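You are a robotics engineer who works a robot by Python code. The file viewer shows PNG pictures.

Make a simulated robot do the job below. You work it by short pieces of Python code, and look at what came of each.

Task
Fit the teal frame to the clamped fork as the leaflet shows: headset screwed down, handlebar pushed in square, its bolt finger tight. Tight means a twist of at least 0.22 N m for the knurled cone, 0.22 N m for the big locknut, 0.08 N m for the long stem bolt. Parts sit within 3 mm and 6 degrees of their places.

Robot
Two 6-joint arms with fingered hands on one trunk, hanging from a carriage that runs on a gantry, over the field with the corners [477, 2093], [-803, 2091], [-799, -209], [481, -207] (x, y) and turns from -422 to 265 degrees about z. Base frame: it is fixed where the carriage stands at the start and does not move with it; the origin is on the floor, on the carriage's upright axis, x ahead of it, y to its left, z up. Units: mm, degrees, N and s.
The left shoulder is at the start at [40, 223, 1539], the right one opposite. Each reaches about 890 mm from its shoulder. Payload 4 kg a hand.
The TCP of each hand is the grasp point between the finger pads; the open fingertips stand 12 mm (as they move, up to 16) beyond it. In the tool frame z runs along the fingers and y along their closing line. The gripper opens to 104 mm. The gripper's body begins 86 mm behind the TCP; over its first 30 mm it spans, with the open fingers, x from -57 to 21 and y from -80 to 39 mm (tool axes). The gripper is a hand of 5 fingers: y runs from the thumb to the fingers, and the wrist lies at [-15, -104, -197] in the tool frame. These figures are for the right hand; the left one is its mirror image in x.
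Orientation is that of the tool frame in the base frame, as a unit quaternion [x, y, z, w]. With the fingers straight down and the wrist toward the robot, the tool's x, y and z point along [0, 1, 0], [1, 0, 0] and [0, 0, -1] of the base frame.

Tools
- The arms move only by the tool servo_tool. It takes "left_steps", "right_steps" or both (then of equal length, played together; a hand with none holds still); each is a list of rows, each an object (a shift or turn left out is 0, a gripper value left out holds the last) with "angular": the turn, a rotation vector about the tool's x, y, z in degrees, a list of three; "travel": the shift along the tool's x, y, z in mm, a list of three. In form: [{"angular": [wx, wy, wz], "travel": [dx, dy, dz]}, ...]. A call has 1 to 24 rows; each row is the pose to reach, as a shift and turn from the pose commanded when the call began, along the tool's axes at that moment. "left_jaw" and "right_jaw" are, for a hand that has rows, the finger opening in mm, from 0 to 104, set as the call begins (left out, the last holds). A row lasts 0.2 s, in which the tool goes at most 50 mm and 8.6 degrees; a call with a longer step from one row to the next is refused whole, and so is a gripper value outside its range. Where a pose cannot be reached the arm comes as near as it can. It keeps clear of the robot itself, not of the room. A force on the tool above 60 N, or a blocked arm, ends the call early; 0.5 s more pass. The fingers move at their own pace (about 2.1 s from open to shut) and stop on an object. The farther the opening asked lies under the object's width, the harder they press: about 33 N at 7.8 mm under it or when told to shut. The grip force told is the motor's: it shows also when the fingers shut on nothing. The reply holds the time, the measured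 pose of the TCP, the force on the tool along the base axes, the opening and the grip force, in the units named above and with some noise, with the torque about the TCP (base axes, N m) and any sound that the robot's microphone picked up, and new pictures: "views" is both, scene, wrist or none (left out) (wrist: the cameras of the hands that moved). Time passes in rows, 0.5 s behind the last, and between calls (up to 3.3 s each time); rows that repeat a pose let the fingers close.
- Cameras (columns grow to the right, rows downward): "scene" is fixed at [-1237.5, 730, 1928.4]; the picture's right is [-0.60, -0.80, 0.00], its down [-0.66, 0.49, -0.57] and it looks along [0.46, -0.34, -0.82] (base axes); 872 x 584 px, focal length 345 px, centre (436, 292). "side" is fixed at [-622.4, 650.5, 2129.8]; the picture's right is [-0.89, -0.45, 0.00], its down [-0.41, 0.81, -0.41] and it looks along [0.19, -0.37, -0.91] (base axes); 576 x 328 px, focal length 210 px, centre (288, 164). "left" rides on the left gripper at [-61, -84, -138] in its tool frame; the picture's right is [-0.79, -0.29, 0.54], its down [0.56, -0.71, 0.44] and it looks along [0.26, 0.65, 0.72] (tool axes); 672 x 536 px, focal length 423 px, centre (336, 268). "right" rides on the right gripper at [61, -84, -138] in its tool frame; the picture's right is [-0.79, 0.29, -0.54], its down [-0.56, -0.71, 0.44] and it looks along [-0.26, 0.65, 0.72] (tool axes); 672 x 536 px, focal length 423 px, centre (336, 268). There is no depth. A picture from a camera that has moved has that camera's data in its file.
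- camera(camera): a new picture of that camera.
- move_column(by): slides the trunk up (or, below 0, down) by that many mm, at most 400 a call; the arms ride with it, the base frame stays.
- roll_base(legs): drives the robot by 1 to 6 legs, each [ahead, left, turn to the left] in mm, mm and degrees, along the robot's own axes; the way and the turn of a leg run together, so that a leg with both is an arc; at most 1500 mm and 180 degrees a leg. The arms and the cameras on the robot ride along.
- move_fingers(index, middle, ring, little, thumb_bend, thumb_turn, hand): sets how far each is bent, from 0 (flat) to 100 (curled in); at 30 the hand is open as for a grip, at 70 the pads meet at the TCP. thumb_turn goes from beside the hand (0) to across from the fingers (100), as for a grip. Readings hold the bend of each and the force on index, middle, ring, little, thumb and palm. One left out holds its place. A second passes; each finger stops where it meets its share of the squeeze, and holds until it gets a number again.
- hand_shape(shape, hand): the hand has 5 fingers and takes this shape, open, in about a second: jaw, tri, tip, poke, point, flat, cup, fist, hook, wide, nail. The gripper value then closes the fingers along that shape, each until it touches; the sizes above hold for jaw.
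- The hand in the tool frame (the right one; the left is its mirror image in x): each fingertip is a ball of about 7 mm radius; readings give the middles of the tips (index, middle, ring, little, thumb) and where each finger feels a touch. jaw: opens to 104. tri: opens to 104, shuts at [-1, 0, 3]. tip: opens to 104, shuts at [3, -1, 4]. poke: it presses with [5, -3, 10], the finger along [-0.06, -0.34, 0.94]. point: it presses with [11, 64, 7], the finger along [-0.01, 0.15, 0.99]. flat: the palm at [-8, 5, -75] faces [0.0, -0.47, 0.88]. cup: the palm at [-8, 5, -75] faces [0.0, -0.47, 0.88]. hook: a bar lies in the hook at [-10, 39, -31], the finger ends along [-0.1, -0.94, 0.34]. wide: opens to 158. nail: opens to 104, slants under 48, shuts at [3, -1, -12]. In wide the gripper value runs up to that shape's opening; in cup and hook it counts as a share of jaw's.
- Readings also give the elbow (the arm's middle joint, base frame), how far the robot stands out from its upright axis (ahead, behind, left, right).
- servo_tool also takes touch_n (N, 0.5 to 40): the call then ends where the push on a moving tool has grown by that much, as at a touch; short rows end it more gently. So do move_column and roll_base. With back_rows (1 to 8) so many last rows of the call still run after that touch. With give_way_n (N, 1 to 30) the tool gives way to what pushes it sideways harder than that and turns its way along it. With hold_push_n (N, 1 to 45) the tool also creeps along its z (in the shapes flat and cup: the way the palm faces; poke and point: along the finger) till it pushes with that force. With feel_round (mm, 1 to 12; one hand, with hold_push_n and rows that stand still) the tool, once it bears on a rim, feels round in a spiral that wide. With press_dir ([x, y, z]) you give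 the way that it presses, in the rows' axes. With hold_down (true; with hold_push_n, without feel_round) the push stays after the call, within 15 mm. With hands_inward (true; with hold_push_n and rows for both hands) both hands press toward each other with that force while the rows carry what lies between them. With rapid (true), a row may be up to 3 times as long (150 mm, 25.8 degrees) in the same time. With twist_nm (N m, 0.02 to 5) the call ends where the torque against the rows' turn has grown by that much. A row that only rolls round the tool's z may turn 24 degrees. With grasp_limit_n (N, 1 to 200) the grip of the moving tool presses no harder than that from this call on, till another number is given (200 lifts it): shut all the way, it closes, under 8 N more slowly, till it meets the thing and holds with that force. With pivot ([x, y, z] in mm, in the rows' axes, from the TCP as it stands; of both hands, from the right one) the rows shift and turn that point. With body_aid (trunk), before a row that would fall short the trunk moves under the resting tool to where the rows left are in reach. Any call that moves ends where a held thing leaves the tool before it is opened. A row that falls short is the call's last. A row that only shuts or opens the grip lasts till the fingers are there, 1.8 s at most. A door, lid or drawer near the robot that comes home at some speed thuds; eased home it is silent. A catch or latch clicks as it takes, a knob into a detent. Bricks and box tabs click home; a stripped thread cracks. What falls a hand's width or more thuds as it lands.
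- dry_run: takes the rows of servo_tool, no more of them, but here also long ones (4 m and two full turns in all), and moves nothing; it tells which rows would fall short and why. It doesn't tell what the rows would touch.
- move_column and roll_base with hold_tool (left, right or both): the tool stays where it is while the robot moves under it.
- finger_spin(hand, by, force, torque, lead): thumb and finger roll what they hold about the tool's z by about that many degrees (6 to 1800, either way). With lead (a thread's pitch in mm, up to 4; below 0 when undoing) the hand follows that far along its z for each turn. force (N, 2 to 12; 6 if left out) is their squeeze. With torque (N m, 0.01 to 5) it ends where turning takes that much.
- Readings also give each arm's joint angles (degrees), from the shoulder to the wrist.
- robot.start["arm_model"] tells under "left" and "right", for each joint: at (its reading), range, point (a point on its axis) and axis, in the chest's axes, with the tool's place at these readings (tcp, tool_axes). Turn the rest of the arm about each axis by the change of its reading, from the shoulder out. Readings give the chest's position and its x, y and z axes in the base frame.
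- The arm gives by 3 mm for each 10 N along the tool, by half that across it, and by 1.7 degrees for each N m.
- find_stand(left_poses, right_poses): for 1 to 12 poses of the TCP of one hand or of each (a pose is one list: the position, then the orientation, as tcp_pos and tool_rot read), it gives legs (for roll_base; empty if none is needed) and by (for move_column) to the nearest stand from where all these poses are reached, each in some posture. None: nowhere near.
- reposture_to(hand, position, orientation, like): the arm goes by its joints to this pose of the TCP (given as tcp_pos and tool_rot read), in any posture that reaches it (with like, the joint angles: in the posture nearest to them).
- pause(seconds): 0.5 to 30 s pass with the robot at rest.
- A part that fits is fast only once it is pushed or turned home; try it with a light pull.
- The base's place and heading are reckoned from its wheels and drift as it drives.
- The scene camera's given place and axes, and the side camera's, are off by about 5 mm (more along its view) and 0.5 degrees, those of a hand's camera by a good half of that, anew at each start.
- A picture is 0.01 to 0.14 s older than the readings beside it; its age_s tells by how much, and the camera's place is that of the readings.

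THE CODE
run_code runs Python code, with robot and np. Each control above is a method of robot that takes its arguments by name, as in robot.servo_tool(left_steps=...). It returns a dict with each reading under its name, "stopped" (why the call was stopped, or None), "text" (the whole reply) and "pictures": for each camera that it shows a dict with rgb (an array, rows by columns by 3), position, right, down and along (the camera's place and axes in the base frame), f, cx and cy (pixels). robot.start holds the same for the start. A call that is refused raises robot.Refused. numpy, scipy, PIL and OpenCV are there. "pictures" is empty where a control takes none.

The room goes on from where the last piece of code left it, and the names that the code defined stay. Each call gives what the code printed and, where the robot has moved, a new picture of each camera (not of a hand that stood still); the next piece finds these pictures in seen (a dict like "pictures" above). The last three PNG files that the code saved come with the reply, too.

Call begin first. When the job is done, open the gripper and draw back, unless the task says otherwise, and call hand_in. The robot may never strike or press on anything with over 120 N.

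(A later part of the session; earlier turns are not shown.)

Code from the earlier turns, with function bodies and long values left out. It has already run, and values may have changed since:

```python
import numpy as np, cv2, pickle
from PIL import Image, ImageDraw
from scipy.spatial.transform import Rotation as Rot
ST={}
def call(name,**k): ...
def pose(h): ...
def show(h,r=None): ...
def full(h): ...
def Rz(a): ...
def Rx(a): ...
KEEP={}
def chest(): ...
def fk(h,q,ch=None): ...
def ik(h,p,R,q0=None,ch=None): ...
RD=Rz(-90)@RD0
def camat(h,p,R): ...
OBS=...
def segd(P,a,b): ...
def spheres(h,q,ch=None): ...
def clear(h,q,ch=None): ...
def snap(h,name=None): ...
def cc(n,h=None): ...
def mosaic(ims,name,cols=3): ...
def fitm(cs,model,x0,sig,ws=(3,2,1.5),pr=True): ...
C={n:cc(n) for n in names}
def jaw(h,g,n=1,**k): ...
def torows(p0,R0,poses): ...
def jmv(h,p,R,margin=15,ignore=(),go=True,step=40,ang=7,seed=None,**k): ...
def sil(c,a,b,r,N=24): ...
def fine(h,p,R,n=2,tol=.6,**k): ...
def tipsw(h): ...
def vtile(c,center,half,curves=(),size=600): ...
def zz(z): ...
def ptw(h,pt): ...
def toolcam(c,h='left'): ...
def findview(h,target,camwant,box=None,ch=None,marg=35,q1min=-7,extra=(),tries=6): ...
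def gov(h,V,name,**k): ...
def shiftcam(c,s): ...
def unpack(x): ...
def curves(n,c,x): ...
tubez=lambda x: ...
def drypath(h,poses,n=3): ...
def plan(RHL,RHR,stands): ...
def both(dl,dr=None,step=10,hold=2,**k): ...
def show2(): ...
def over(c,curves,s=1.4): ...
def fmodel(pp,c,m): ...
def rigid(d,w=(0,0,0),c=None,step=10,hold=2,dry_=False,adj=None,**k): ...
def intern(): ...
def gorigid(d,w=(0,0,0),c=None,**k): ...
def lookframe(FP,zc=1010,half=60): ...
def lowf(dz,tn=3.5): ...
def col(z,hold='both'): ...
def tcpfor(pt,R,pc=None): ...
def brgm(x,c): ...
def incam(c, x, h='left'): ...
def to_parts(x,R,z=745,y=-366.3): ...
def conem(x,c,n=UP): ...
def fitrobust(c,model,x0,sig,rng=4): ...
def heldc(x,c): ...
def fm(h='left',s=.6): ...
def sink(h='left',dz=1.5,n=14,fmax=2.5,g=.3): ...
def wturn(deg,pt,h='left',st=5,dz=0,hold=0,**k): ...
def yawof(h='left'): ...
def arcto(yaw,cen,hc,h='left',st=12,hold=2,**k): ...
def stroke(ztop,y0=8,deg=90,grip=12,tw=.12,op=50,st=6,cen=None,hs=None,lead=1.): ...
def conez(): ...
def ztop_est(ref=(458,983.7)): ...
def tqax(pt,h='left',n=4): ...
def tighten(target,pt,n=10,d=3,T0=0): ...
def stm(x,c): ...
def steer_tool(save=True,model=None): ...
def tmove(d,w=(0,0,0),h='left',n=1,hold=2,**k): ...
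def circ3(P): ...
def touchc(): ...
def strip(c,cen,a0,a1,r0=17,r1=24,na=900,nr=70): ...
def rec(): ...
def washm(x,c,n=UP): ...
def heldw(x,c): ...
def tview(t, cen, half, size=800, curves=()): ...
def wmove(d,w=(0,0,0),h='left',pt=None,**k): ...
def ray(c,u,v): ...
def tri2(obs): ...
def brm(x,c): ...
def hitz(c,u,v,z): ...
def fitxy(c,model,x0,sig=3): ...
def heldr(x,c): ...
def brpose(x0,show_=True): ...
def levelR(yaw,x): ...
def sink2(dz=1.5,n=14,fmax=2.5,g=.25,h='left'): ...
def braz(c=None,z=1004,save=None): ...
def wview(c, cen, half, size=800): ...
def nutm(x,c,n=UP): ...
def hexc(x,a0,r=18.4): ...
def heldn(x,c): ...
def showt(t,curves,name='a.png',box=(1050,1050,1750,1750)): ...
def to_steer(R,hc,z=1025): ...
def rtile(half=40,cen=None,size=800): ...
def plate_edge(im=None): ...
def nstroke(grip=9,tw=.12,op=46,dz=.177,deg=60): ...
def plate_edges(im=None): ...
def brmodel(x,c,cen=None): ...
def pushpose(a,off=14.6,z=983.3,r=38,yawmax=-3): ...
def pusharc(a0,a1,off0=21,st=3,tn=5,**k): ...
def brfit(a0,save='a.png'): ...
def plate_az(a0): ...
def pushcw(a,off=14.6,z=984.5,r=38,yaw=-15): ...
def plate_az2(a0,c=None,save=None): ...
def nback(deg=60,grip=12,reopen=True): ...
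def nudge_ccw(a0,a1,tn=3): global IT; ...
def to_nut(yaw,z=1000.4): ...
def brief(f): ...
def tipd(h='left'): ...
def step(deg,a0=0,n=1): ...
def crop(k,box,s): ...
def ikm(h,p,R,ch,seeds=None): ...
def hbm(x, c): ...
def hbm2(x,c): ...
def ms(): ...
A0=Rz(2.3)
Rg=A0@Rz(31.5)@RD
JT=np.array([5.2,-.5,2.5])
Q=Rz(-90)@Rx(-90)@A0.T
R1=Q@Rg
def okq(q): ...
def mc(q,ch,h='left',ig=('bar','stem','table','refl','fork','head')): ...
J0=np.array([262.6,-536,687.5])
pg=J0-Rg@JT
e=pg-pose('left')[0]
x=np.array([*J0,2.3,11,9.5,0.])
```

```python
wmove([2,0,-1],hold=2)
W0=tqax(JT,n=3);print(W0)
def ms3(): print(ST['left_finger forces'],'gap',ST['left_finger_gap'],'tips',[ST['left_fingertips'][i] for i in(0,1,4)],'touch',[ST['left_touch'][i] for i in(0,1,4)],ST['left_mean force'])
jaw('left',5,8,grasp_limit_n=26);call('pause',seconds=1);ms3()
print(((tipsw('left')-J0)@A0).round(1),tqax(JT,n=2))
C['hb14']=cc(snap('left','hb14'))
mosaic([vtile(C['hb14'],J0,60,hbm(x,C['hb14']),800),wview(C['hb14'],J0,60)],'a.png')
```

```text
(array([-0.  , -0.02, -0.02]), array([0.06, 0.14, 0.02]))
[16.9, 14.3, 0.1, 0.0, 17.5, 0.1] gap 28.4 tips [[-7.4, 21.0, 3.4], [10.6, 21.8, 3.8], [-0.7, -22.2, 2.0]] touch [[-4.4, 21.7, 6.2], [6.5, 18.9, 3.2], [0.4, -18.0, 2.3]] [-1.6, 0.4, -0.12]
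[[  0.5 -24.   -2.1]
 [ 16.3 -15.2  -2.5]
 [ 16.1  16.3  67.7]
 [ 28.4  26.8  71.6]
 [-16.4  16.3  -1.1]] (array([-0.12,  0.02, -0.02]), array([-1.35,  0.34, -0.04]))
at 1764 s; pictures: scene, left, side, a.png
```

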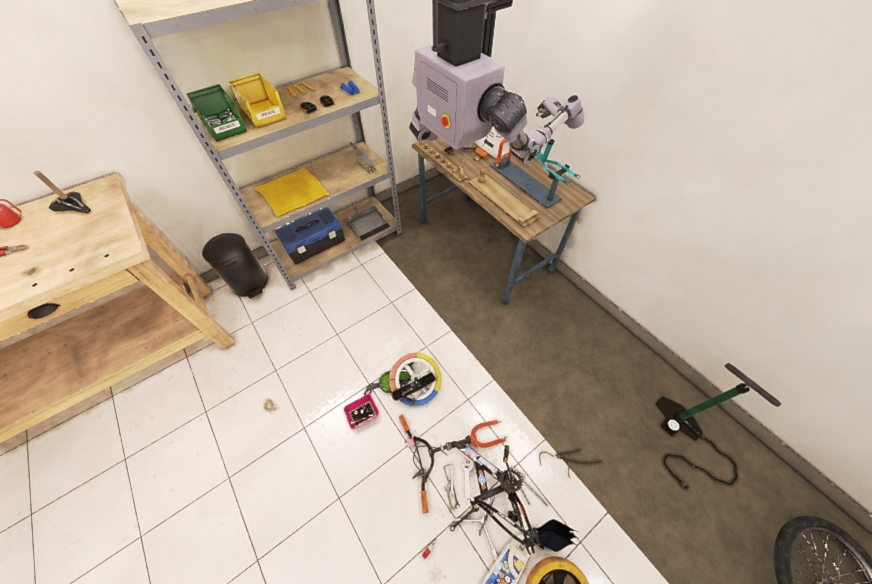

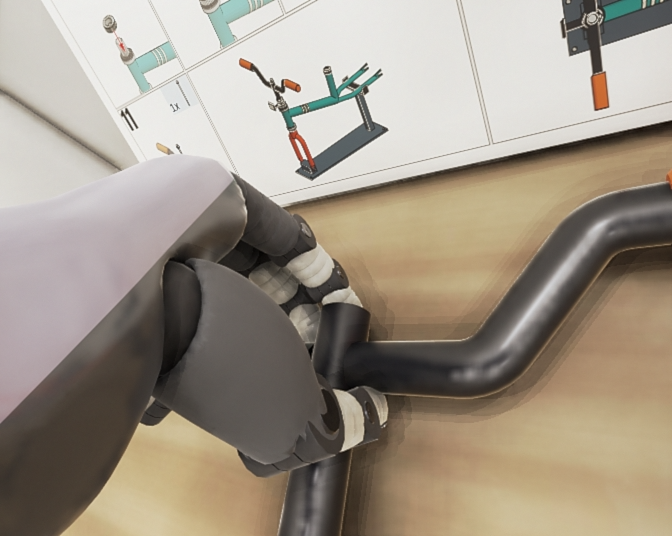

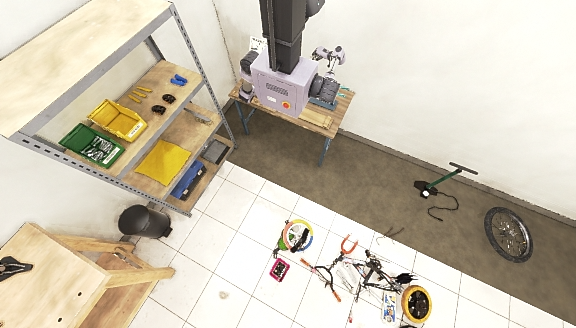

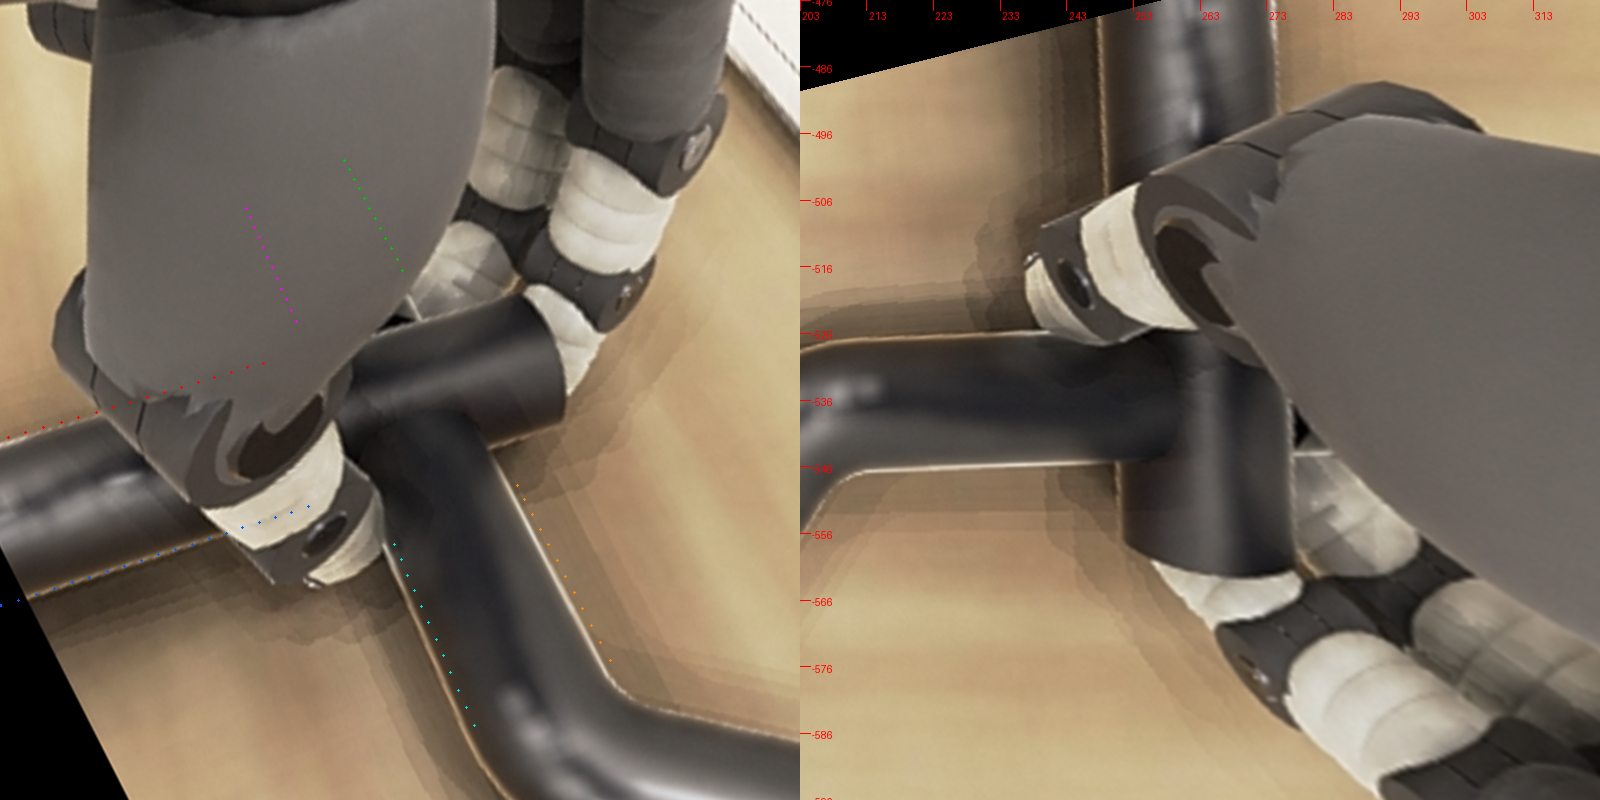

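```python
def hbt(x,c):
    # handlebar in the tool frame: x=J(3), rotvec(3) on top of nominal
    A=Rot.from_rotvec(x[3:6],degrees=True).as_matrix()@AT;J=np.array(x[:3]);eb=A@[1,0,0];es=A@[0,-1,0]
    return sil(c,J-es*42,J-es*54,11,8)+sil(c,J-eb*18,J-eb*48,9.5,14)+sil(c,J-eb*70+es*11,J-eb*88+es*35,9.5,14)+sil(c,J+es*12,J+es*21,11,6)[:1]
AT=Rg.T@A0
t0=toolcam(KEEP['hb14'])
for i in range(4):
    wmove([0,0,2.5 if i<3 else 6],hold=2);T,f=tqax(JT,n=2);print(T,f,pose('left')[0]);ms3()
t1=toolcam(snap('left','hb15'))
call('pause',seconds=4);t2=toolcam(snap('left','hb16'));ms3()
a=np.stack([t0['rgb'].mean(2),t1['rgb'].mean(2),t2['rgb'].mean(2)],-1).astype(np.uint8)
Image.fromarray(a).resize((1344,1072)).save('a.png')
```

```text
[ 0.05  0.06 -0.06] [-0.49  0.15 -4.58] [ 258.6 -539.1  689.4]
[16.9, 17.9, 0.0, 0.1, 25.2, 0.0] gap 27.6 tips [[-6.4, 21.3, 3.7], [10.4, 20.9, 2.5], [-0.9, -21.3, 1.6]] touch [[-4.6, 22.3, 5.5], [6.4, 18.6, 3.0], [-0.3, -17.4, 2.9]] [-0.35, 0.2, -4.63]
[ 0.11  0.05 -0.01] [-0.2   0.11 -4.86] [ 259.2 -536.7  690.9]
[16.6, 17.8, 0.1, 0.0, 25.1, 0.1] gap 27.4 tips [[-6.4, 21.3, 3.7], [10.4, 20.9, 2.5], [-0.9, -21.3, 1.6]] touch [[-3.8, 21.4, 5.7], [6.8, 18.7, 3.1], [0.1, -17.0, 2.4]] [-0.3, 0.51, -4.82]
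[ 0.12  0.07 -0.01] [ 0.14  0.01 -4.94] [ 259.5 -538.1  693.3]
[16.6, 17.5, 0.0, 0.1, 25.1, 0.0] gap 27.4 tips [[-6.4, 21.3, 3.7], [10.4, 20.9, 2.5], [-0.9, -21.3, 1.6]] touch [[-3.9, 22.2, 5.0], [7.6, 19.0, 2.3], [0.7, -16.3, 1.7]] [0.23, 0.17, -5.23]
[0.14 0.01 0.01] [ 0.06 -0.27 -4.96] [ 258.8 -537.7  702. ]
[13.2, 16.7, 0.1, 0.1, 25.6, 0.1] gap 27.4 tips [[-6.4, 21.3, 3.7], [10.4, 20.9, 2.5], [-0.9, -21.3, 1.6]] touch [[-5.7, 21.4, 5.0], [8.0, 18.4, 2.4], [0.2, -16.9, 1.9]] [0.01, -0.05, -5.27]
[13.5, 16.0, 0.1, 0.1, 26.0, 0.0] gap 28.2 tips [[-6.7, 20.5, 3.4], [9.9, 19.9, 3.3], [-0.9, -21.3, 1.6]] touch [[-4.3, 22.4, 6.5], [8.3, 18.7, 2.4], [-1.4, -16.6, 1.9]] [-0.03, -0.01, -5.1]
at 1775 s; pictures: scene, left, side, a.png
```

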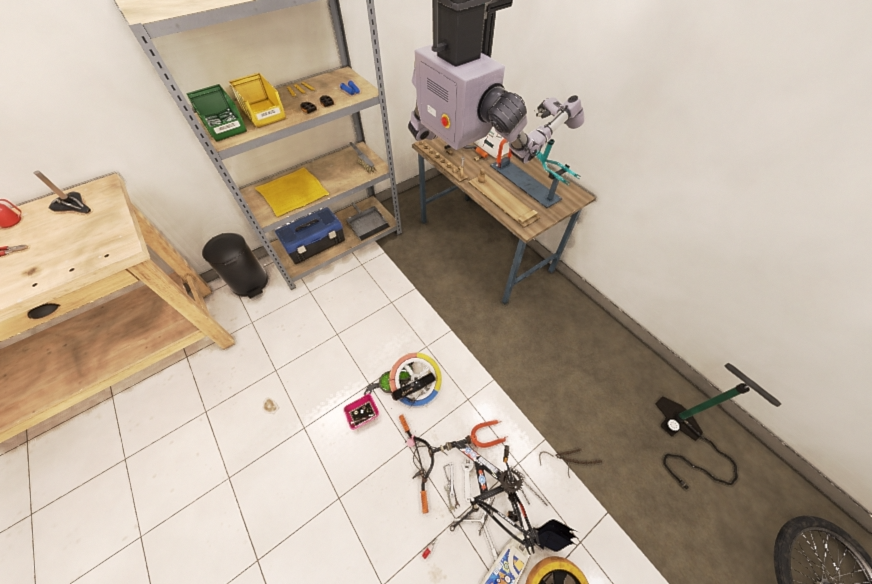

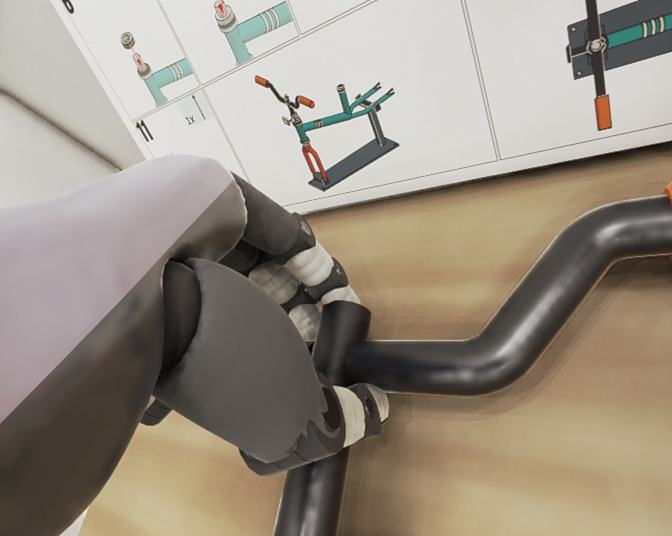

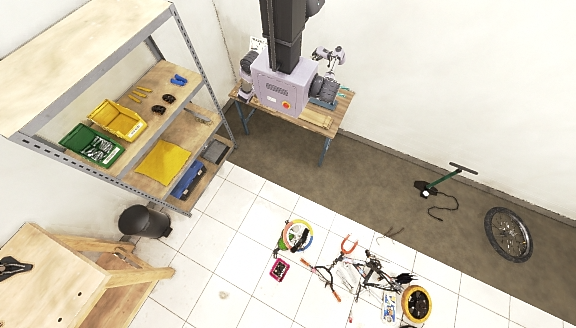

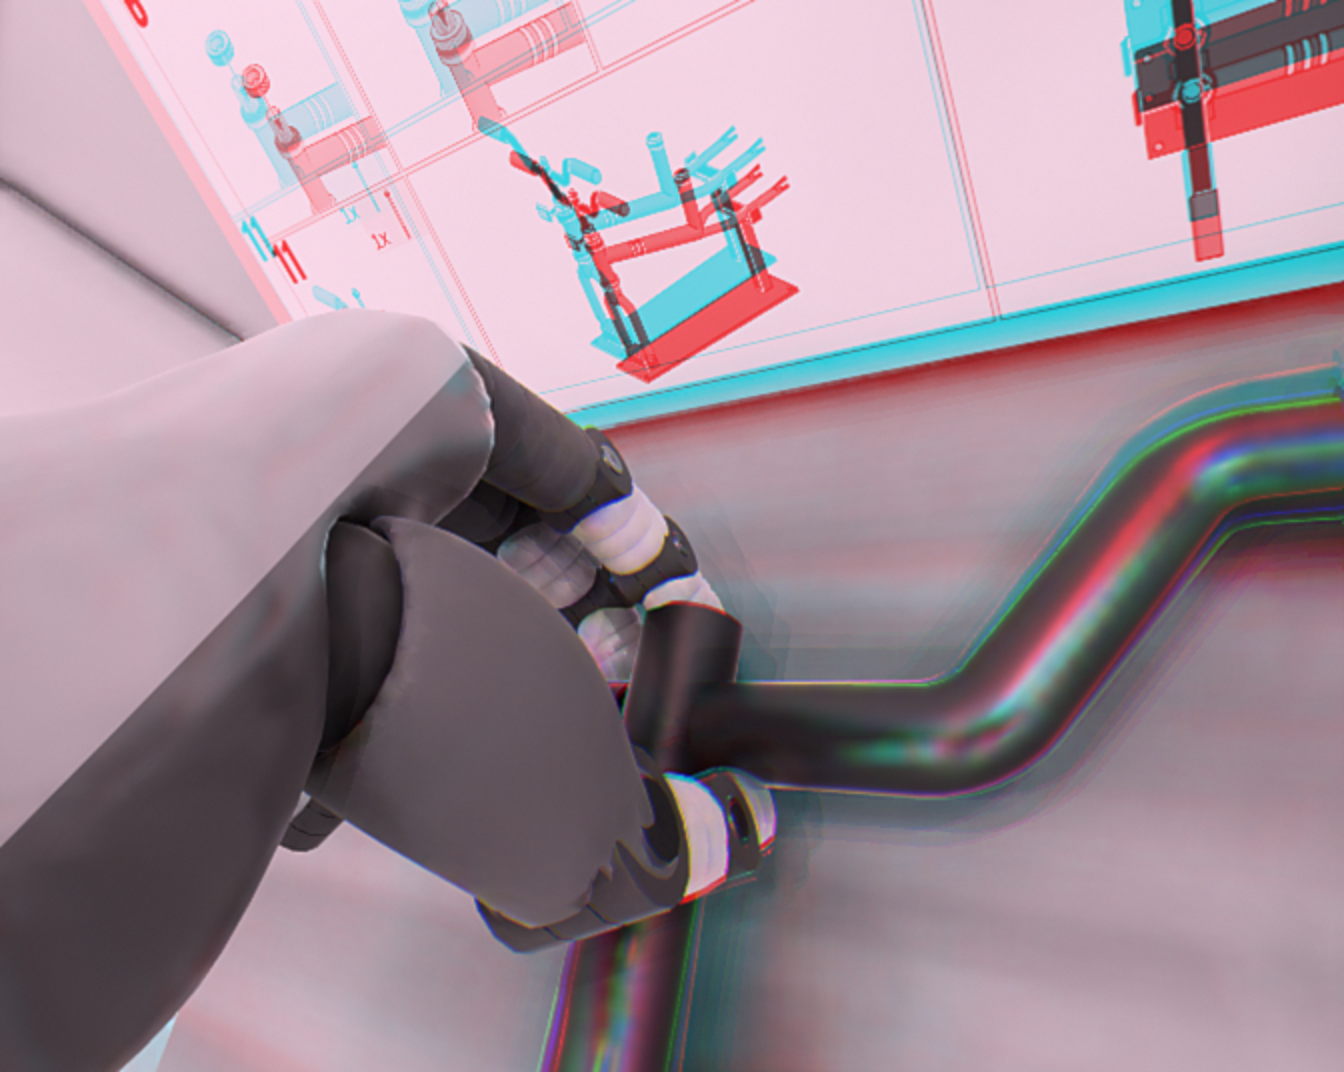

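```python
HBP=[(0,s,11) for s in np.linspace(-100,14,7)]+[(sg*b,s,r) for sg in(1,-1) for b,s,r in[(30,0,10),(58,0,10),(77,25,10),(96,48,10),(125,48,17),(155,48,17),(185,48,17)]]
HBP=np.array(HBP)
def hbw(p,R,AT_=None,JT_=None):
    AT_=AT if AT_ is None else AT_;JT_=JT if JT_ is None else JT_
    L=np.c_[HBP[:,0],-HBP[:,1],np.zeros(len(HBP))]
    return p+(JT_+L@AT_.T)@R.T,HBP[:,2]
def hbclear(q,ch=None):
    p,R,pts=fk('left',q,ch);P,r=hbw(p,R);o={}
    for k,(a,b,rad) in OBS.items():
        if k not in('bar','stem'): o[k]=(segd(P,a,b)-r-rad).min()
    o['table']=(P[:,2]-r-690).min();o['wall']=(P[:,1]+885-r).min()
    PP=P.copy();PP[:,0]-=np.clip(P[:,0],45,440);o['leaf']=(segd(PP,np.array([0,-650,655.]),np.array([0,-815,922.]))-r).min()
    o['fore']=(segd(P,pts[3],pts[5])-r-60).min();o['upper']=(segd(P,pts[1],pts[3])-r-60).min()
    S,sr=spheres('right',ST['right_joint angles'],ch);o['right']=(np.linalg.norm(P[:,None]-S[None],axis=2)-r[:,None]-sr[None]).min()
    c=(ch or chest())[0];o['trunk']=(segd(P,c-[0,0,200],c+[0,0,300])-r-190).min()
    return o
def sweep(qs,n=12):
    for a,b in zip(qs[:-1],qs[1:]):
        for t in np.linspace(0,1,n)[1:]:
            q=np.array(a)+(np.array(b)-np.array(a))*t;p,R,_=fk('left',q);o=hbclear(q);k=min(o,key=o.get);up=R@AT@[0,-1,0];eb=R@AT@[1,0,0]
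            print(q.round(0),p.round(0),'up',up.round(2),'bar',eb.round(2),k,round(o[k]),mc(q,None,ig=('bar','stem')))
p,R=pose('left')
qa,e=ik('left',p+[-10,0,130],R);print(qa.round(0),e)
qb,e=ik('left',np.array([130,-620,1130.]),R1,[20,28,0,83,145,-68,-50]);print(qb.round(0),e)
qc,e=ik('left',zz(1135)-R1@JT,R1,qb);print(qc.round(0),e)
sweep([qa,qb]);sweep([qb,qc],4)
```

```text
[ -8.  30.   0. 102.   4. -65.  45.] 2.7825302785252923e-12
[ 28.  42.   0.  57. 157. -89. -51.] 5.801719935659847e-07
[ 20.  29.   0.  85. 146. -66. -49.] 7.028365317641381e-09
[ -4.  31.   0.  98.  18. -68.  36.] [ 232. -536.  807.] up [-0.06 -0.99 -0.1 ] bar [ 0.99 -0.04 -0.14] legA 58 (134, 'table')
[ -1.  32.   0.  94.  32. -70.  28.] [ 211. -535.  793.] up [-0.18 -0.97 -0.15] bar [ 0.95 -0.13 -0.3 ] table 21 (117, 'table')
[  2.  33.   0.  90.  46. -72.  19.] [ 186. -537.  791.] up [-0.32 -0.94 -0.14] bar [ 0.86 -0.23 -0.46] table -11 (112, 'table')
[  5.  34.   0.  86.  60. -74.  10.] [ 161. -541.  800.] up [-0.44 -0.89 -0.06] bar [ 0.74 -0.32 -0.59] table -24 (112, 'leaf')
[  8.  35.   0.  82.  74. -76.   1.] [ 136. -549.  821.] up [-0.53 -0.84  0.08] bar [ 0.58 -0.43 -0.69] table -15 (109, 'leaf')
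[ 12.  37.   0.  77.  88. -78.  -7.] [ 115. -560.  853.] up [-0.58 -0.77  0.26] bar [ 0.4  -0.55 -0.73] leaf -13 (109, 'leaf')
[ 15.  38.   0.  73. 102. -81. -16.] [ 100. -573.  895.] up [-0.56 -0.68  0.47] bar [ 0.23 -0.67 -0.71] leaf -16 (91, 'refl')
[ 18.  39.   0.  69. 116. -83. -25.] [  93. -587.  946.] up [-0.48 -0.57  0.67] bar [ 0.08 -0.79 -0.61] leaf -4 (56, 'refl')
[ 21.  40.   0.  65. 130. -85. -33.] [  95. -601. 1003.] up [-0.35 -0.41  0.84] bar [-0.02 -0.9  -0.45] leaf 26 (49, 'refl')
[ 25.  41.   0.  61. 144. -87. -42.] [ 107. -613. 1066.] up [-0.18 -0.22  0.96] bar [-0.05 -0.97 -0.23] wall 62 (87, 'refl')
[ 28.  42.   0.  57. 157. -89. -51.] [ 130. -620. 1130.] up [0. 0. 1.] bar [ 0. -1. -0.] wall 59 (139, 'refl')
[ 25.  38.   0.  66. 154. -82. -50.] [  72. -630. 1125.] up [-0.01 -0.02  1.  ] bar [-0.02 -1.   -0.02] refl 34 (100, 'refl')
[ 22.  34.   0.  75. 150. -74. -49.] [  16. -633. 1127.] up [-0.01 -0.01  1.  ] bar [-0.02 -1.   -0.02] refl 1 (69, 'refl')
[ 20.  29.   0.  85. 146. -66. -49.] [ -36. -629. 1138.] up [0. 0. 1.] bar [ 0. -1. -0.] fork 17 (65, 'refl')
at 1775 s; pictures: none, as the robot has not moved
```

```python
def hpose(J,yaw,pitch):
    R=Rz(yaw)@Rx(-pitch)@A0.T@Rg;return np.array(J,float)-R@JT,R
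def hpath(keys,step=25,ang=6):
    out=[]
    for a,b in zip(keys[:-1],keys[1:]):
        a=np.array(a,float);b=np.array(b,float);n=int(np.ceil(max(np.linalg.norm(b[:3]-a[:3])/step,np.hypot(*(b[3:]-a[3:]))/ang)))
        out+=[a+(b-a)*(i+1)/n for i in range(n)]
    return out
def hcheck(path,ch=None,q=None,every=2):
    q=ST['left_joint angles'] if q is None else q;worst=999
    for i,k in enumerate(path):
        p,R=hpose(k[:3],k[3],k[4]);q1,e=ik('left',p,R,q,ch);o=hbclear(q1,ch);kk=min(o,key=o.get)
        if i%every==0 or i==len(path)-1 or e>.5: print(k.round(0),q1.round(0),round(e,1),'dq',np.abs(q1-q).max().round(),kk,round(o[kk]),mc(q1,ch,ig=('bar','stem')))
        q=q1
Jn=ptw('left',JT);print(Jn)
keys=[[*Jn,2.3,0],[255,-540,800,2.3,0],[220,-555,900,-35,0],[170,-580,1020,-75,25],[130,-610,1110,-90,65],[100,-625,1145,-90,90],[-38.6,-633.5,1145,-90,90]]
path=hpath(keys);print(len(path));hcheck(path)
```

```text
[ 262.74 -534.38  699.52]
39
[ 261. -536.  720.    2.    0.] [ -4.  22.   0.  80.  -2. -46.  42.] 0.0 dq 5.0 table 13 (53, 'table')
[ 258. -538.  760.    2.    0.] [ -5.  24.   0.  88.   0. -54.  42.] 0.0 dq 4.0 table 53 (93, 'table')
[ 255. -540.  800.    2.    0.] [ -6.  27.   0.  96.   3. -61.  43.] 0.0 dq 4.0 legA 80 (133, 'table')
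[ 245. -544.  829.   -8.    0.] [ -8.  32.   0. 102.  11. -61.  34.] 0.0 dq 5.0 legA 64 (139, 'refl')
[ 235. -549.  857.  -19.    0.] [ -9.  37.   0. 107.  21. -61.  26.] 0.0 dq 5.0 legA 68 (146, 'refl')
[ 225. -553.  886.  -30.    0.] [ -9.  43.   0. 111.  32. -61.  18.] 0.0 dq 5.0 leaf 74 (126, 'shelf')
[ 214. -558.  915.  -40.    3.] [-11.  52.   0. 114.  44. -55.  13.] 0.0 dq 7.0 leaf 67 (91, 'shelf')
[ 201. -564.  945.  -50.    9.] [-14.  64.   0. 115.  62. -42.   5.] 0.0 dq 10.0 leaf 66 (53, 'shelf')
[ 189. -571.  975.  -60.   16.] [-14.  73.   0. 113.  88. -36. -15.] 0.0 dq 14.0 leaf 73 (33, 'shelf')
[ 176. -577. 1005.  -70.   22.] [ -5.  72.   0. 106. 110. -46. -35.] 0.0 dq 9.0 leaf 95 (35, 'shelf')
[ 165. -584. 1031.  -77.   30.] [  4.  67.   0.  99. 121. -57. -45.] 0.0 dq 6.0 wall 95 (46, 'shelf')
[ 155. -591. 1054.  -81.   40.] [ 10.  63.   0.  91. 129. -66. -50.] 0.0 dq 4.0 wall 88 (61, 'shelf')
[ 145. -599. 1076.  -84.   50.] [ 16.  58.   0.  83. 135. -74. -51.] 0.0 dq 4.0 wall 82 (83, 'shelf')
[ 135. -606. 1099.  -88.   60.] [ 22.  53.   0.  75. 140. -81. -51.] 0.0 dq 4.0 wall 76 (110, 'shelf')
[ 124. -613. 1117.  -90.   70.] [ 25.  49.   0.  70. 145. -84. -50.] 0.0 dq 3.0 wall 70 (130, 'shelf')
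[ 112. -619. 1131.  -90.   80.] [ 25.  46.   0.  68. 152. -83. -50.] 0.0 dq 3.0 wall 64 (134, 'refl')
[ 100. -625. 1145.  -90.   90.] [ 25.  43.   0.  66. 159. -82. -50.] 0.0 dq 3.0 wall 58 (136, 'refl')
[  54. -628. 1145.  -90.   90.] [ 22.  39.   0.  74. 156. -75. -50.] 0.0 dq 4.0 refl 35 (109, 'refl')
[   8. -631. 1145.  -90.   90.] [ 21.  35.   0.  81. 152. -70. -49.] 0.0 dq 3.0 refl 23 (86, 'refl')
[ -39. -634. 1145.  -90.   90.] [ 20.  30.   0.  86. 146. -65. -47.] 0.0 dq 3.0 fork 27 (72, 'refl')
at 1775 s; pictures: none, as the robot has not moved
```

```python
keys=[[*Jn,2.3,0],[255,-540,790,2.3,0],[195,-570,890,-28,0],[120,-600,1030,-72,25],[70,-615,1125,-90,65],[35,-628,1150,-90,90]]
path=hpath(keys,20,4.5);print(len(path));hcheck(path,every=4)
def ease(seg,k0):
    # seg: list of keys; adds slow first and last steps
    a=np.array(k0,float);s=[a+(seg[0]-a)*.35]+seg[:-1]+[seg[-2]+(seg[-1]-seg[-2])*.7,seg[-1]]
    return s
def hrun(seg,k0):
    p0,R0=hpose(k0[:3],k0[3],k0[4]);poses=[hpose(k[:3],k[3],k[4]) for k in ease(seg,k0)]
    rows=torows(p0,R0,poses);t=robot.dry_run(left_steps=rows)['text'].split('\n')[0]
    if 'fall short' in t: print(t);raise RuntimeError
    r=call('servo_tool',left_steps=rows);show('left');print(ST['left_joint angles'],ST['left_touch'],r.get('heard'))
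    if r['stopped'] or ST['left_finger_gap']<23: raise RuntimeError('check')
k0=np.array(keys[0],float)
for seg in (path[:14],path[14:28],path[28:]):
    hrun(seg,k0);k0=seg[-1]
T,f=tqax(JT,n=2);print(T,f);ms3()
```

```text
40
[ 261. -536.  718.    2.    0.] [ -3.  22.   0.  79.  -2. -46.  42.] 0.0 dq 5.0 table 11 (51, 'table')
[ 255. -540.  790.    2.    0.] [ -6.  26.   0.  94.   2. -59.  43.] 0.0 dq 3.0 legA 80 (123, 'table')
[ 221. -557.  847.  -15.    0.] [ -6.  30.   0. 105.  15. -64.  27.] 0.0 dq 4.0 legA 44 (123, 'refl')
[ 189. -572.  902.  -32.    2.] [ -4.  37.   0. 113.  29. -67.  15.] 0.0 dq 4.0 leaf 62 (131, 'refl')
[ 164. -582.  948.  -46.   10.] [ -6.  49.   0. 117.  50. -55.   8.] 0.0 dq 6.0 leaf 58 (99, 'refl')
[ 139. -592.  995.  -61.   19.] [ -3.  59.   0. 116.  77. -48.  -9.] 0.0 dq 7.0 refl 71 (67, 'shelf')
[ 115. -602. 1040.  -74.   29.] [  6.  60.   0. 108. 104. -55. -29.] 0.0 dq 7.0 refl 75 (67, 'shelf')
[  95. -608. 1078.  -81.   45.] [ 12.  57.   0.  98. 125. -62. -41.] 0.0 dq 4.0 wall 72 (83, 'shelf')
[  75. -614. 1116.  -88.   61.] [ 20.  50.   0.  87. 137. -72. -45.] 0.0 dq 3.0 wall 69 (104, 'refl')
[  52. -622. 1138.  -90.   78.] [ 21.  43.   0.  81. 147. -73. -47.] 0.0 dq 3.0 refl 47 (110, 'refl')
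[  35. -628. 1150.  -90.   90.] [ 21.  38.   0.  78. 155. -72. -49.] 0.0 dq 2.0 refl 30 (102, 'refl')
left p [ 176.6 -574.3  916.8] F [ 0.3  0.3 -5.5] T [ 0.09 -0.05 -0.02] gap 27.3 grip 26.1 ff [13.5, 16.7, 0.0, 0.0, 26.2, 0.0] stop None
[-4.6, 39.0, 0.0, 114.9, 33.2, -64.6, 13.5] [[-4.8, 21.9, 4.6], [7.7, 18.1, 2.1], None, None, [0.1, -18.2, 1.6]] None
left p [  99.9 -603.3 1070.7] F [ 0.5 -0.1 -5.4] T [ 0.02 -0.08  0.01] gap 26.6 grip 26.2 ff [13.0, 16.4, 0.0, 0.0, 29.4, 0.0] stop None
[11.0, 57.6, 0.0, 100.4, 120.1, -59.7, -39.1] [[-5.0, 21.3, 3.6], [8.0, 17.8, 2.4], None, None, [-0.5, -18.9, 1.4]] None
left p [  37.9 -625.1 1152.5] F [-0.6 -0.9 -5.1] T [ 0.03 -0.01  0.01] gap 27.0 grip 26.5 ff [13.2, 16.6, 0.0, 0.1, 31.4, 0.1] stop None
[21.6, 38.2, 0.0, 77.8, 154.5, -72.2, -48.9] [[-4.0, 21.5, 5.1], [7.3, 16.2, 1.6], None, None, [-0.2, -19.1, 2.5]] None
[-0.01  0.02 -0.01] [-0.04  0.14 -5.16]
[12.6, 16.6, 0.0, 0.1, 31.2, 0.0] gap 27.0 tips [[-7.1, 19.7, 2.9], [9.6, 19.3, 3.4], [-0.1, -21.8, 2.5]] touch [[-5.2, 20.6, 4.9], [7.5, 17.2, 2.2], [0.0, -18.3, 2.6]] [-0.13, 0.34, -5.13]
at 1787 s; pictures: scene, left, side
```

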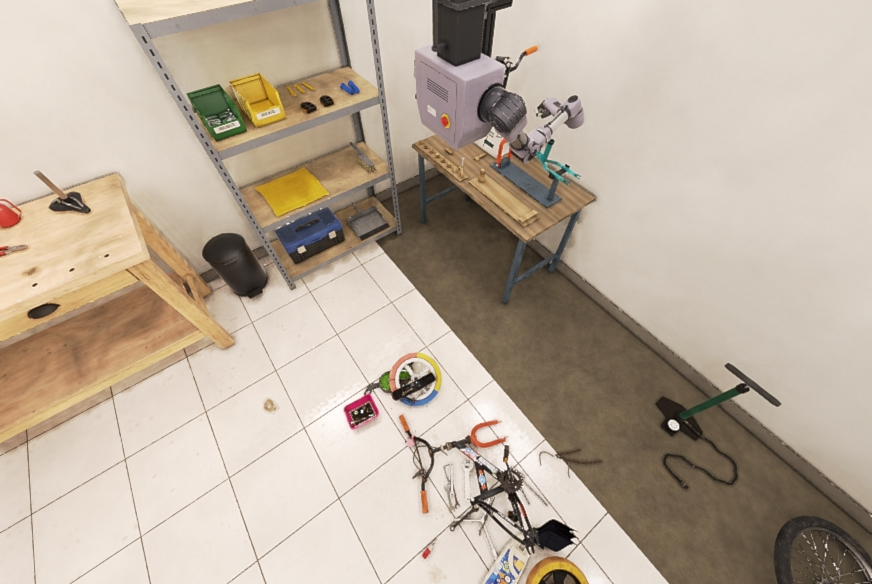

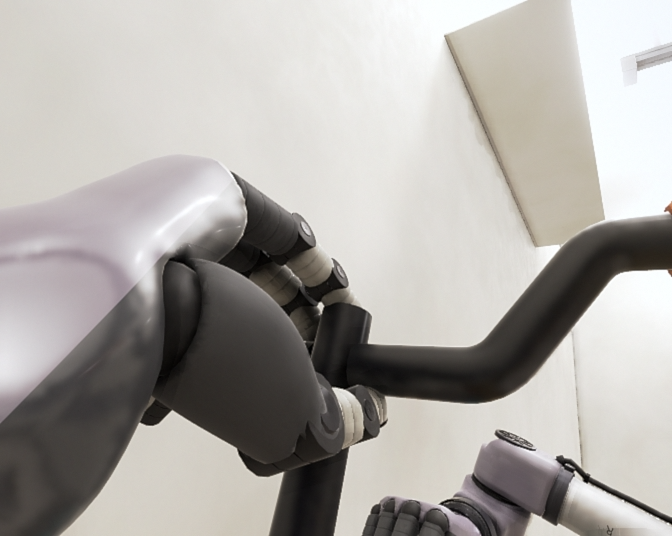

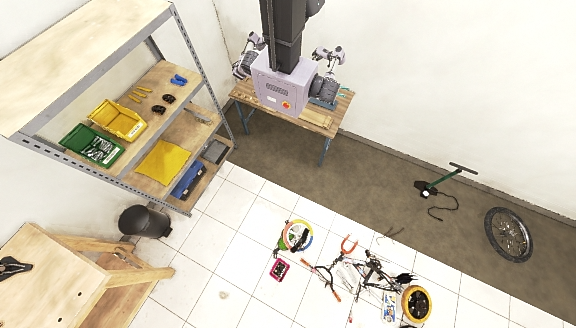

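```python
seg=hpath([k0,[-38.6,-633.5,1150,-90,90]],15);hrun(seg,k0);call('pause',seconds=1)
cl=cc(snap('left','hc1'));cr=cc(snap('right','hc1r'))
def hbW(x,c):
    # world model: J, rotvec on top of nominal upright (bar along y)
    A=Rot.from_rotvec(x[3:6],degrees=True).as_matrix();J=np.array(x[:3]);eb=A@[0,-1,0];es=A@[0,0,1]
    if c['hand']=='left':
        return sil(c,J-es*40,J-es*52,11,8)+sil(c,J-eb*22,J-eb*48,9.5,14)+sil(c,J-eb*69+es*12,J-eb*87+es*36,9.5,14)+sil(c,J+es*12,J+es*21,11,6)[:1]
    return sil(c,J-es*45,J-es*104,11,24)
p,R=pose('left');xw=np.r_[p+R@JT,0,0,0];print(xw)
a=vtile(cl,xw[:3]+[0,30,0],90,hbW(xw,cl),800);b=vtile(cr,np.array([-38.6,-633.5,1075]),130,hbW(xw,cr),800)
mosaic([a,b],'a.png');Image.fromarray(cr['rgb']).save('b.png')
```

```text
left p [ -37.5 -630.  1153. ] F [ 0.   0.3 -5.5] T [ 0.05  0.01 -0.01] gap 27.0 grip 25.9 ff [12.7, 16.6, 0.0, 0.0, 31.2, 0.1] stop None
[20.1, 29.9, 0.0, 86.9, 145.8, -64.5, -46.9] [[-5.1, 20.9, 5.5], [6.7, 17.9, 1.8], None, None, [0.6, -17.5, 1.8]] None
[ -39.5  -633.97 1149.85    0.      0.      0.  ]
at 1789 s; pictures: scene, left, side, a.png, b.png
```

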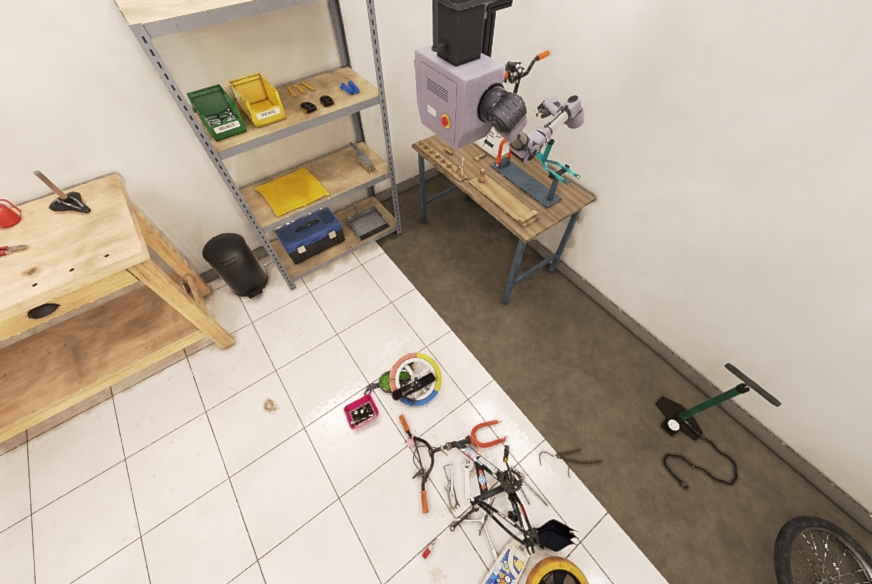

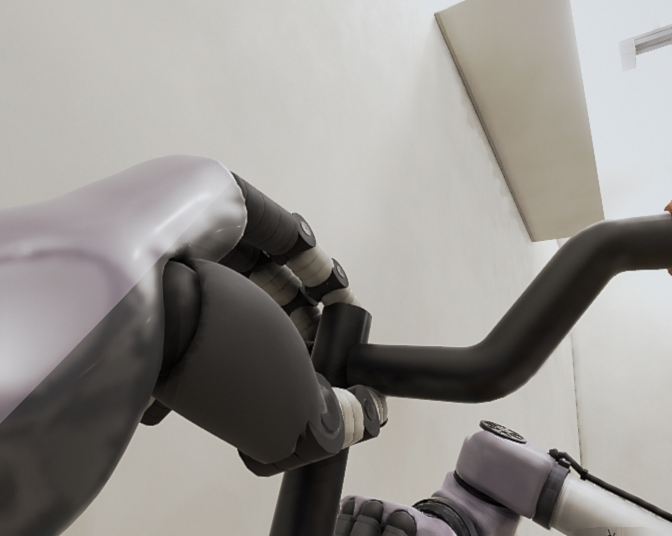

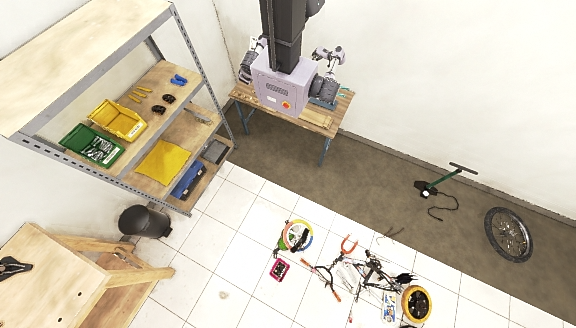

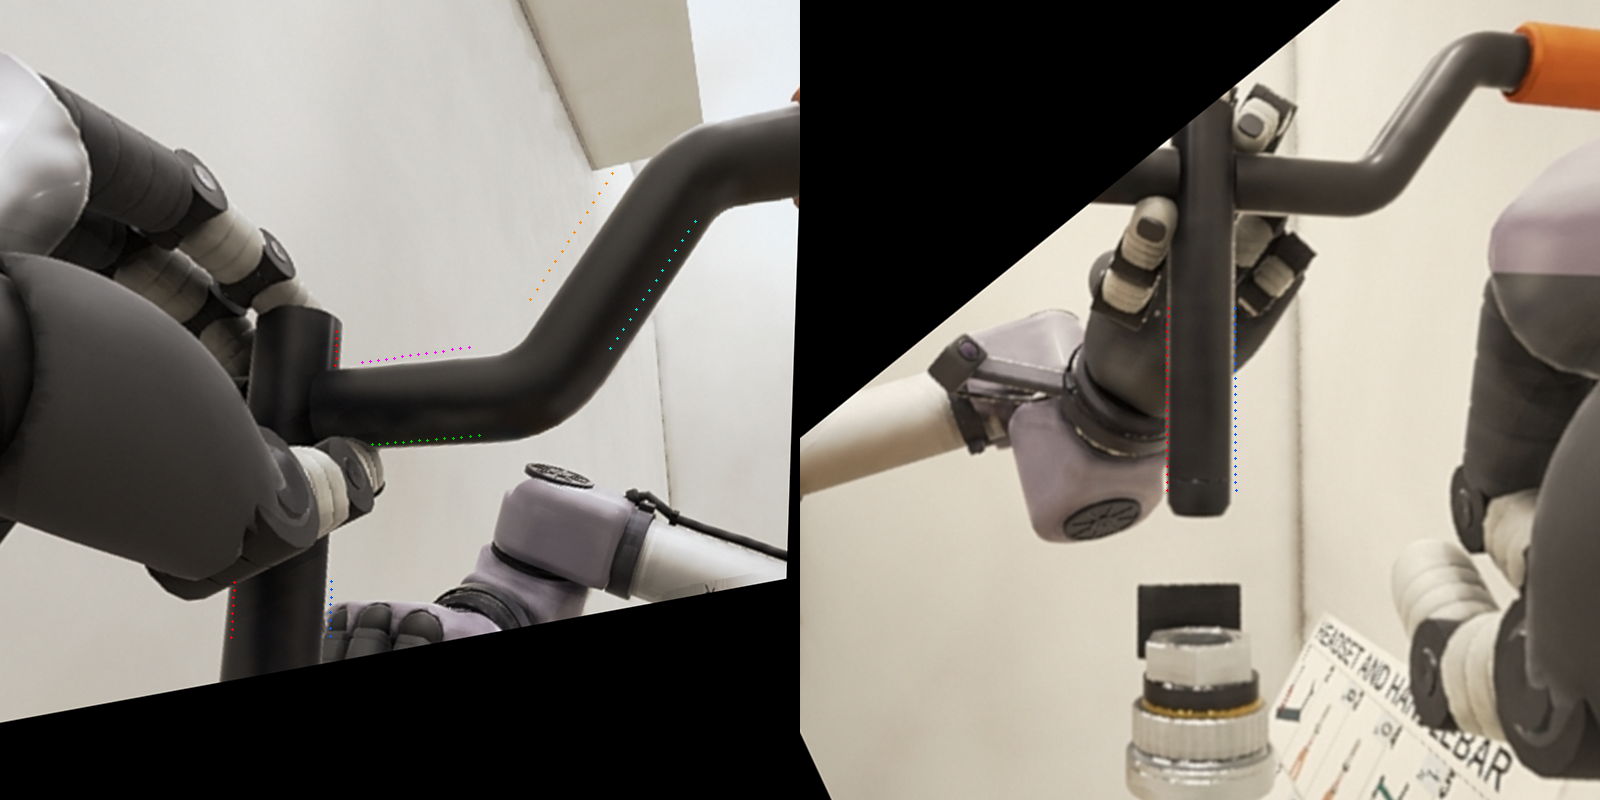

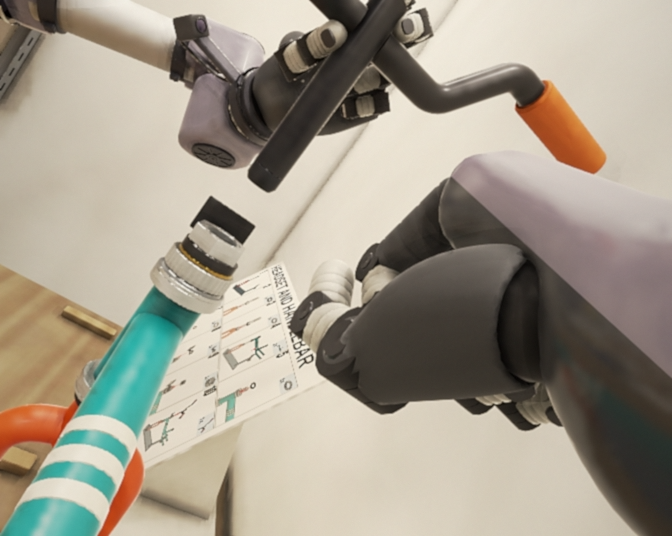

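```python
OBS['bar']=([-40,-440,1190],[-40,-830,1190],30);OBS['stem']=([-35,-633,1040],[-40,-633,1170],14)
tg=np.array([-38.6,-633.5,1040])
for cw in [(-200,-440,1040),(-120,-400,1040),(-230,-480,1060),(-260,-770,1060)]:
    V=findview('right',tg,cw,box=(60,330,70,380));q=V[2];c=camat('right',V[0],V[1]);d=c['position']-tg
    print('   az',np.degrees(np.arctan2(d[1],d[0])).round(),np.linalg.norm(d).round(),mc(q,None,'right',ig=()))
```

```text
view right q [ -4.  -7.   0. 110. 109. -46. -86.] cam [-299. -451.  999.] uv [ 58. 380.] tcp [-231. -598. 1059.] z [ 0.78 -0.62 -0.11]
   az 145.0 321.0 (67, 'seat')
view right q [ -11.   -7.    0.  113.  120.  -45. -102.] cam [-290. -414.  979.] uv [ 56. 380.] tcp [-240. -564. 1050.] z [ 0.7  -0.71 -0.05]
   az 139.0 339.0 (92, 'seat')
view right q [  6.  -7.   0. 106. 102. -53. -83.] cam [-304. -492. 1018.] uv [ 59. 381.] tcp [-213. -625. 1082.] z [ 0.83 -0.54 -0.15]
   az 152.0 302.0 (59, 'seat')
view right q [  61.   -7.    0.   35.  103.  -92. -150.] cam [-285. -741. 1060.] uv [65. 70.] tcp [-140. -754. 1153.] z [ 0.91 -0.4  -0.  ]
   az -156.0 270.0 (50, 'wall')
at 1789 s; pictures: none, as the robot has not moved
```

```python
PVa=pose('right');qVa=list(ST['right_joint angles'])
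V2=findview('right',tg,(-160,-420,1030),box=(90,330,70,360))
gov('right',V2,'hc2r');cr2=C['hc2r'];cl2=cc(snap('left','hc2'));ms3()
def headm(x,c):
    o=np.array([x[0],x[1],0]);return sil(c,o+[0,0,936],o+[0,0,950],16.7,12)+sil(c,o+[0,0,971],o+[0,0,977],21.6,6)
def stemm(x,c):
    a=np.array([x[0],x[1],1045.]);d=np.array([np.tan(np.radians(x[2])),np.tan(np.radians(x[3])),1]);return sil(c,a+d*2,a+d*60,x[4],30)
tiles=[]
for c in (cr,cr2):
    tiles.append(vtile(c,np.array([-38.6,-633.5,1040]),110,headm([-38.6,-633.5],c)+stemm([-30,-633,-5,0,11],c),800))
mosaic(tiles,'a.png')
```

```text
view right q [ -7.  -7.   0. 108. 116. -46. -92.] cam [-293. -433.  976.] uv [ 89. 361.] tcp [-230. -583. 1033.] z [ 0.78 -0.62 -0.09]
jmv right [-230. -583. 1033.] q [ -7.  -7.   0. 108. 116. -46. -92.] {'seat': (-3, 9), 'rest': (35, 9)}  zmin 1005
Traceback (most recent call last):
  File "code242", line 3, in <module>
    gov('right',V2,'hc2r');cr2=C['hc2r'];cl2=cc(snap('left','hc2'));ms3()
    ~~~^^^^^^^^^^^^^^^^^^^
  File "code68", line 3, in gov
    jmv(h,V[0],V[1],seed=V[2],**k);call('pause',seconds=.5);C[name]=cc(snap(h,name))
    ~~~^^^^^^^^^^^^^^^^^^^^^^^^^^^
RuntimeError: move not made
at 1789 s; pictures: scene, side
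```

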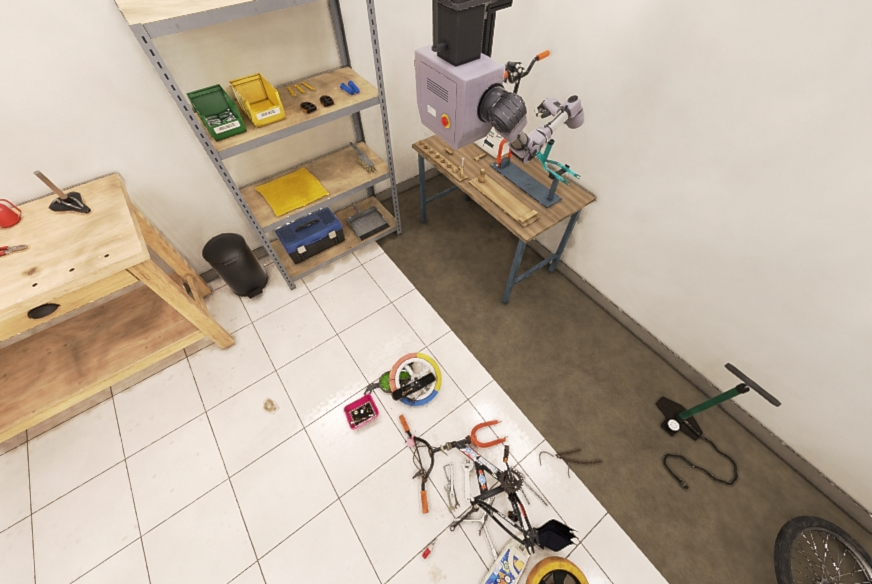

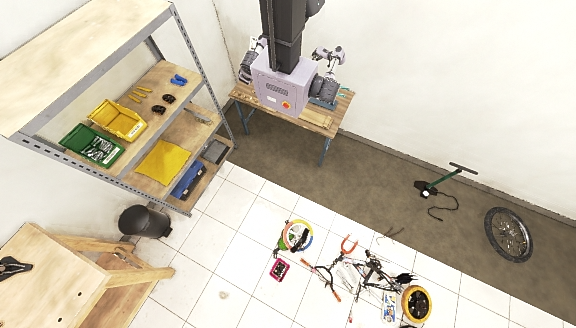

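```python
qm=(np.array(qVa)+np.array(V2[2]))/2;pm,Rm,_=fk('right',qm);pm=pm+[0,0,70];qm,e=ik('right',pm,Rm,qm);print(pm,qm.round(),e)
VM=(pm,Rm,list(qm))
jmv('right',VM[0],VM[1],seed=VM[2],margin=25)
gov('right',V2,'hc2r',margin=25);cr2=C['hc2r'];cl2=cc(snap('left','hc2'));ms3()
def headm(x,c):
    o=np.array([x[0],x[1],0]);return sil(c,o+[0,0,936],o+[0,0,950],16.7,12)+sil(c,o+[0,0,971],o+[0,0,977],21.6,6)
def stemm(x,c):
    a=np.array([x[0],x[1],1045.]);d=np.array([np.tan(np.radians(x[2])),np.tan(np.radians(x[3])),1]);return sil(c,a+d*2,a+d*60,x[4],30)
tiles=[]
for c in (cr,cr2):
    tiles.append(vtile(c,np.array([-38.6,-633.5,1040]),110,headm([-38.6,-633.5],c)+stemm([-30,-633,-5,0,11],c),800))
mosaic(tiles,'a.png')
```

```text
[-168.3  -640.97 1084.  ] [ 16. -12.   0. 102.  83. -67. -67.] 1.875104482213246e-07
jmv right [-168. -641. 1084.] q [ 16. -12.   0. 102.  83. -67. -67.] {'seat': (36, 9)} right hand would fall short: row 4, 5 (row 4: the arm would meet the robot's body; short by 5.0 mm and 2.0 degrees; the last pose is in reach with the trunk moved by -50.0 mm; with body_aid the robot looks for a place from which the rows are in reach) zmin 1006
Traceback (most recent call last):
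  File "code243", line 3, in <module>
    jmv('right',VM[0],VM[1],seed=VM[2],margin=25)
    ~~~^^^^^^^^^^^^^^^^^^^^^^^^^^^^^^^^^^^^^^^^^^
RuntimeError: move not made
at 1789 s; pictures: scene, side
```

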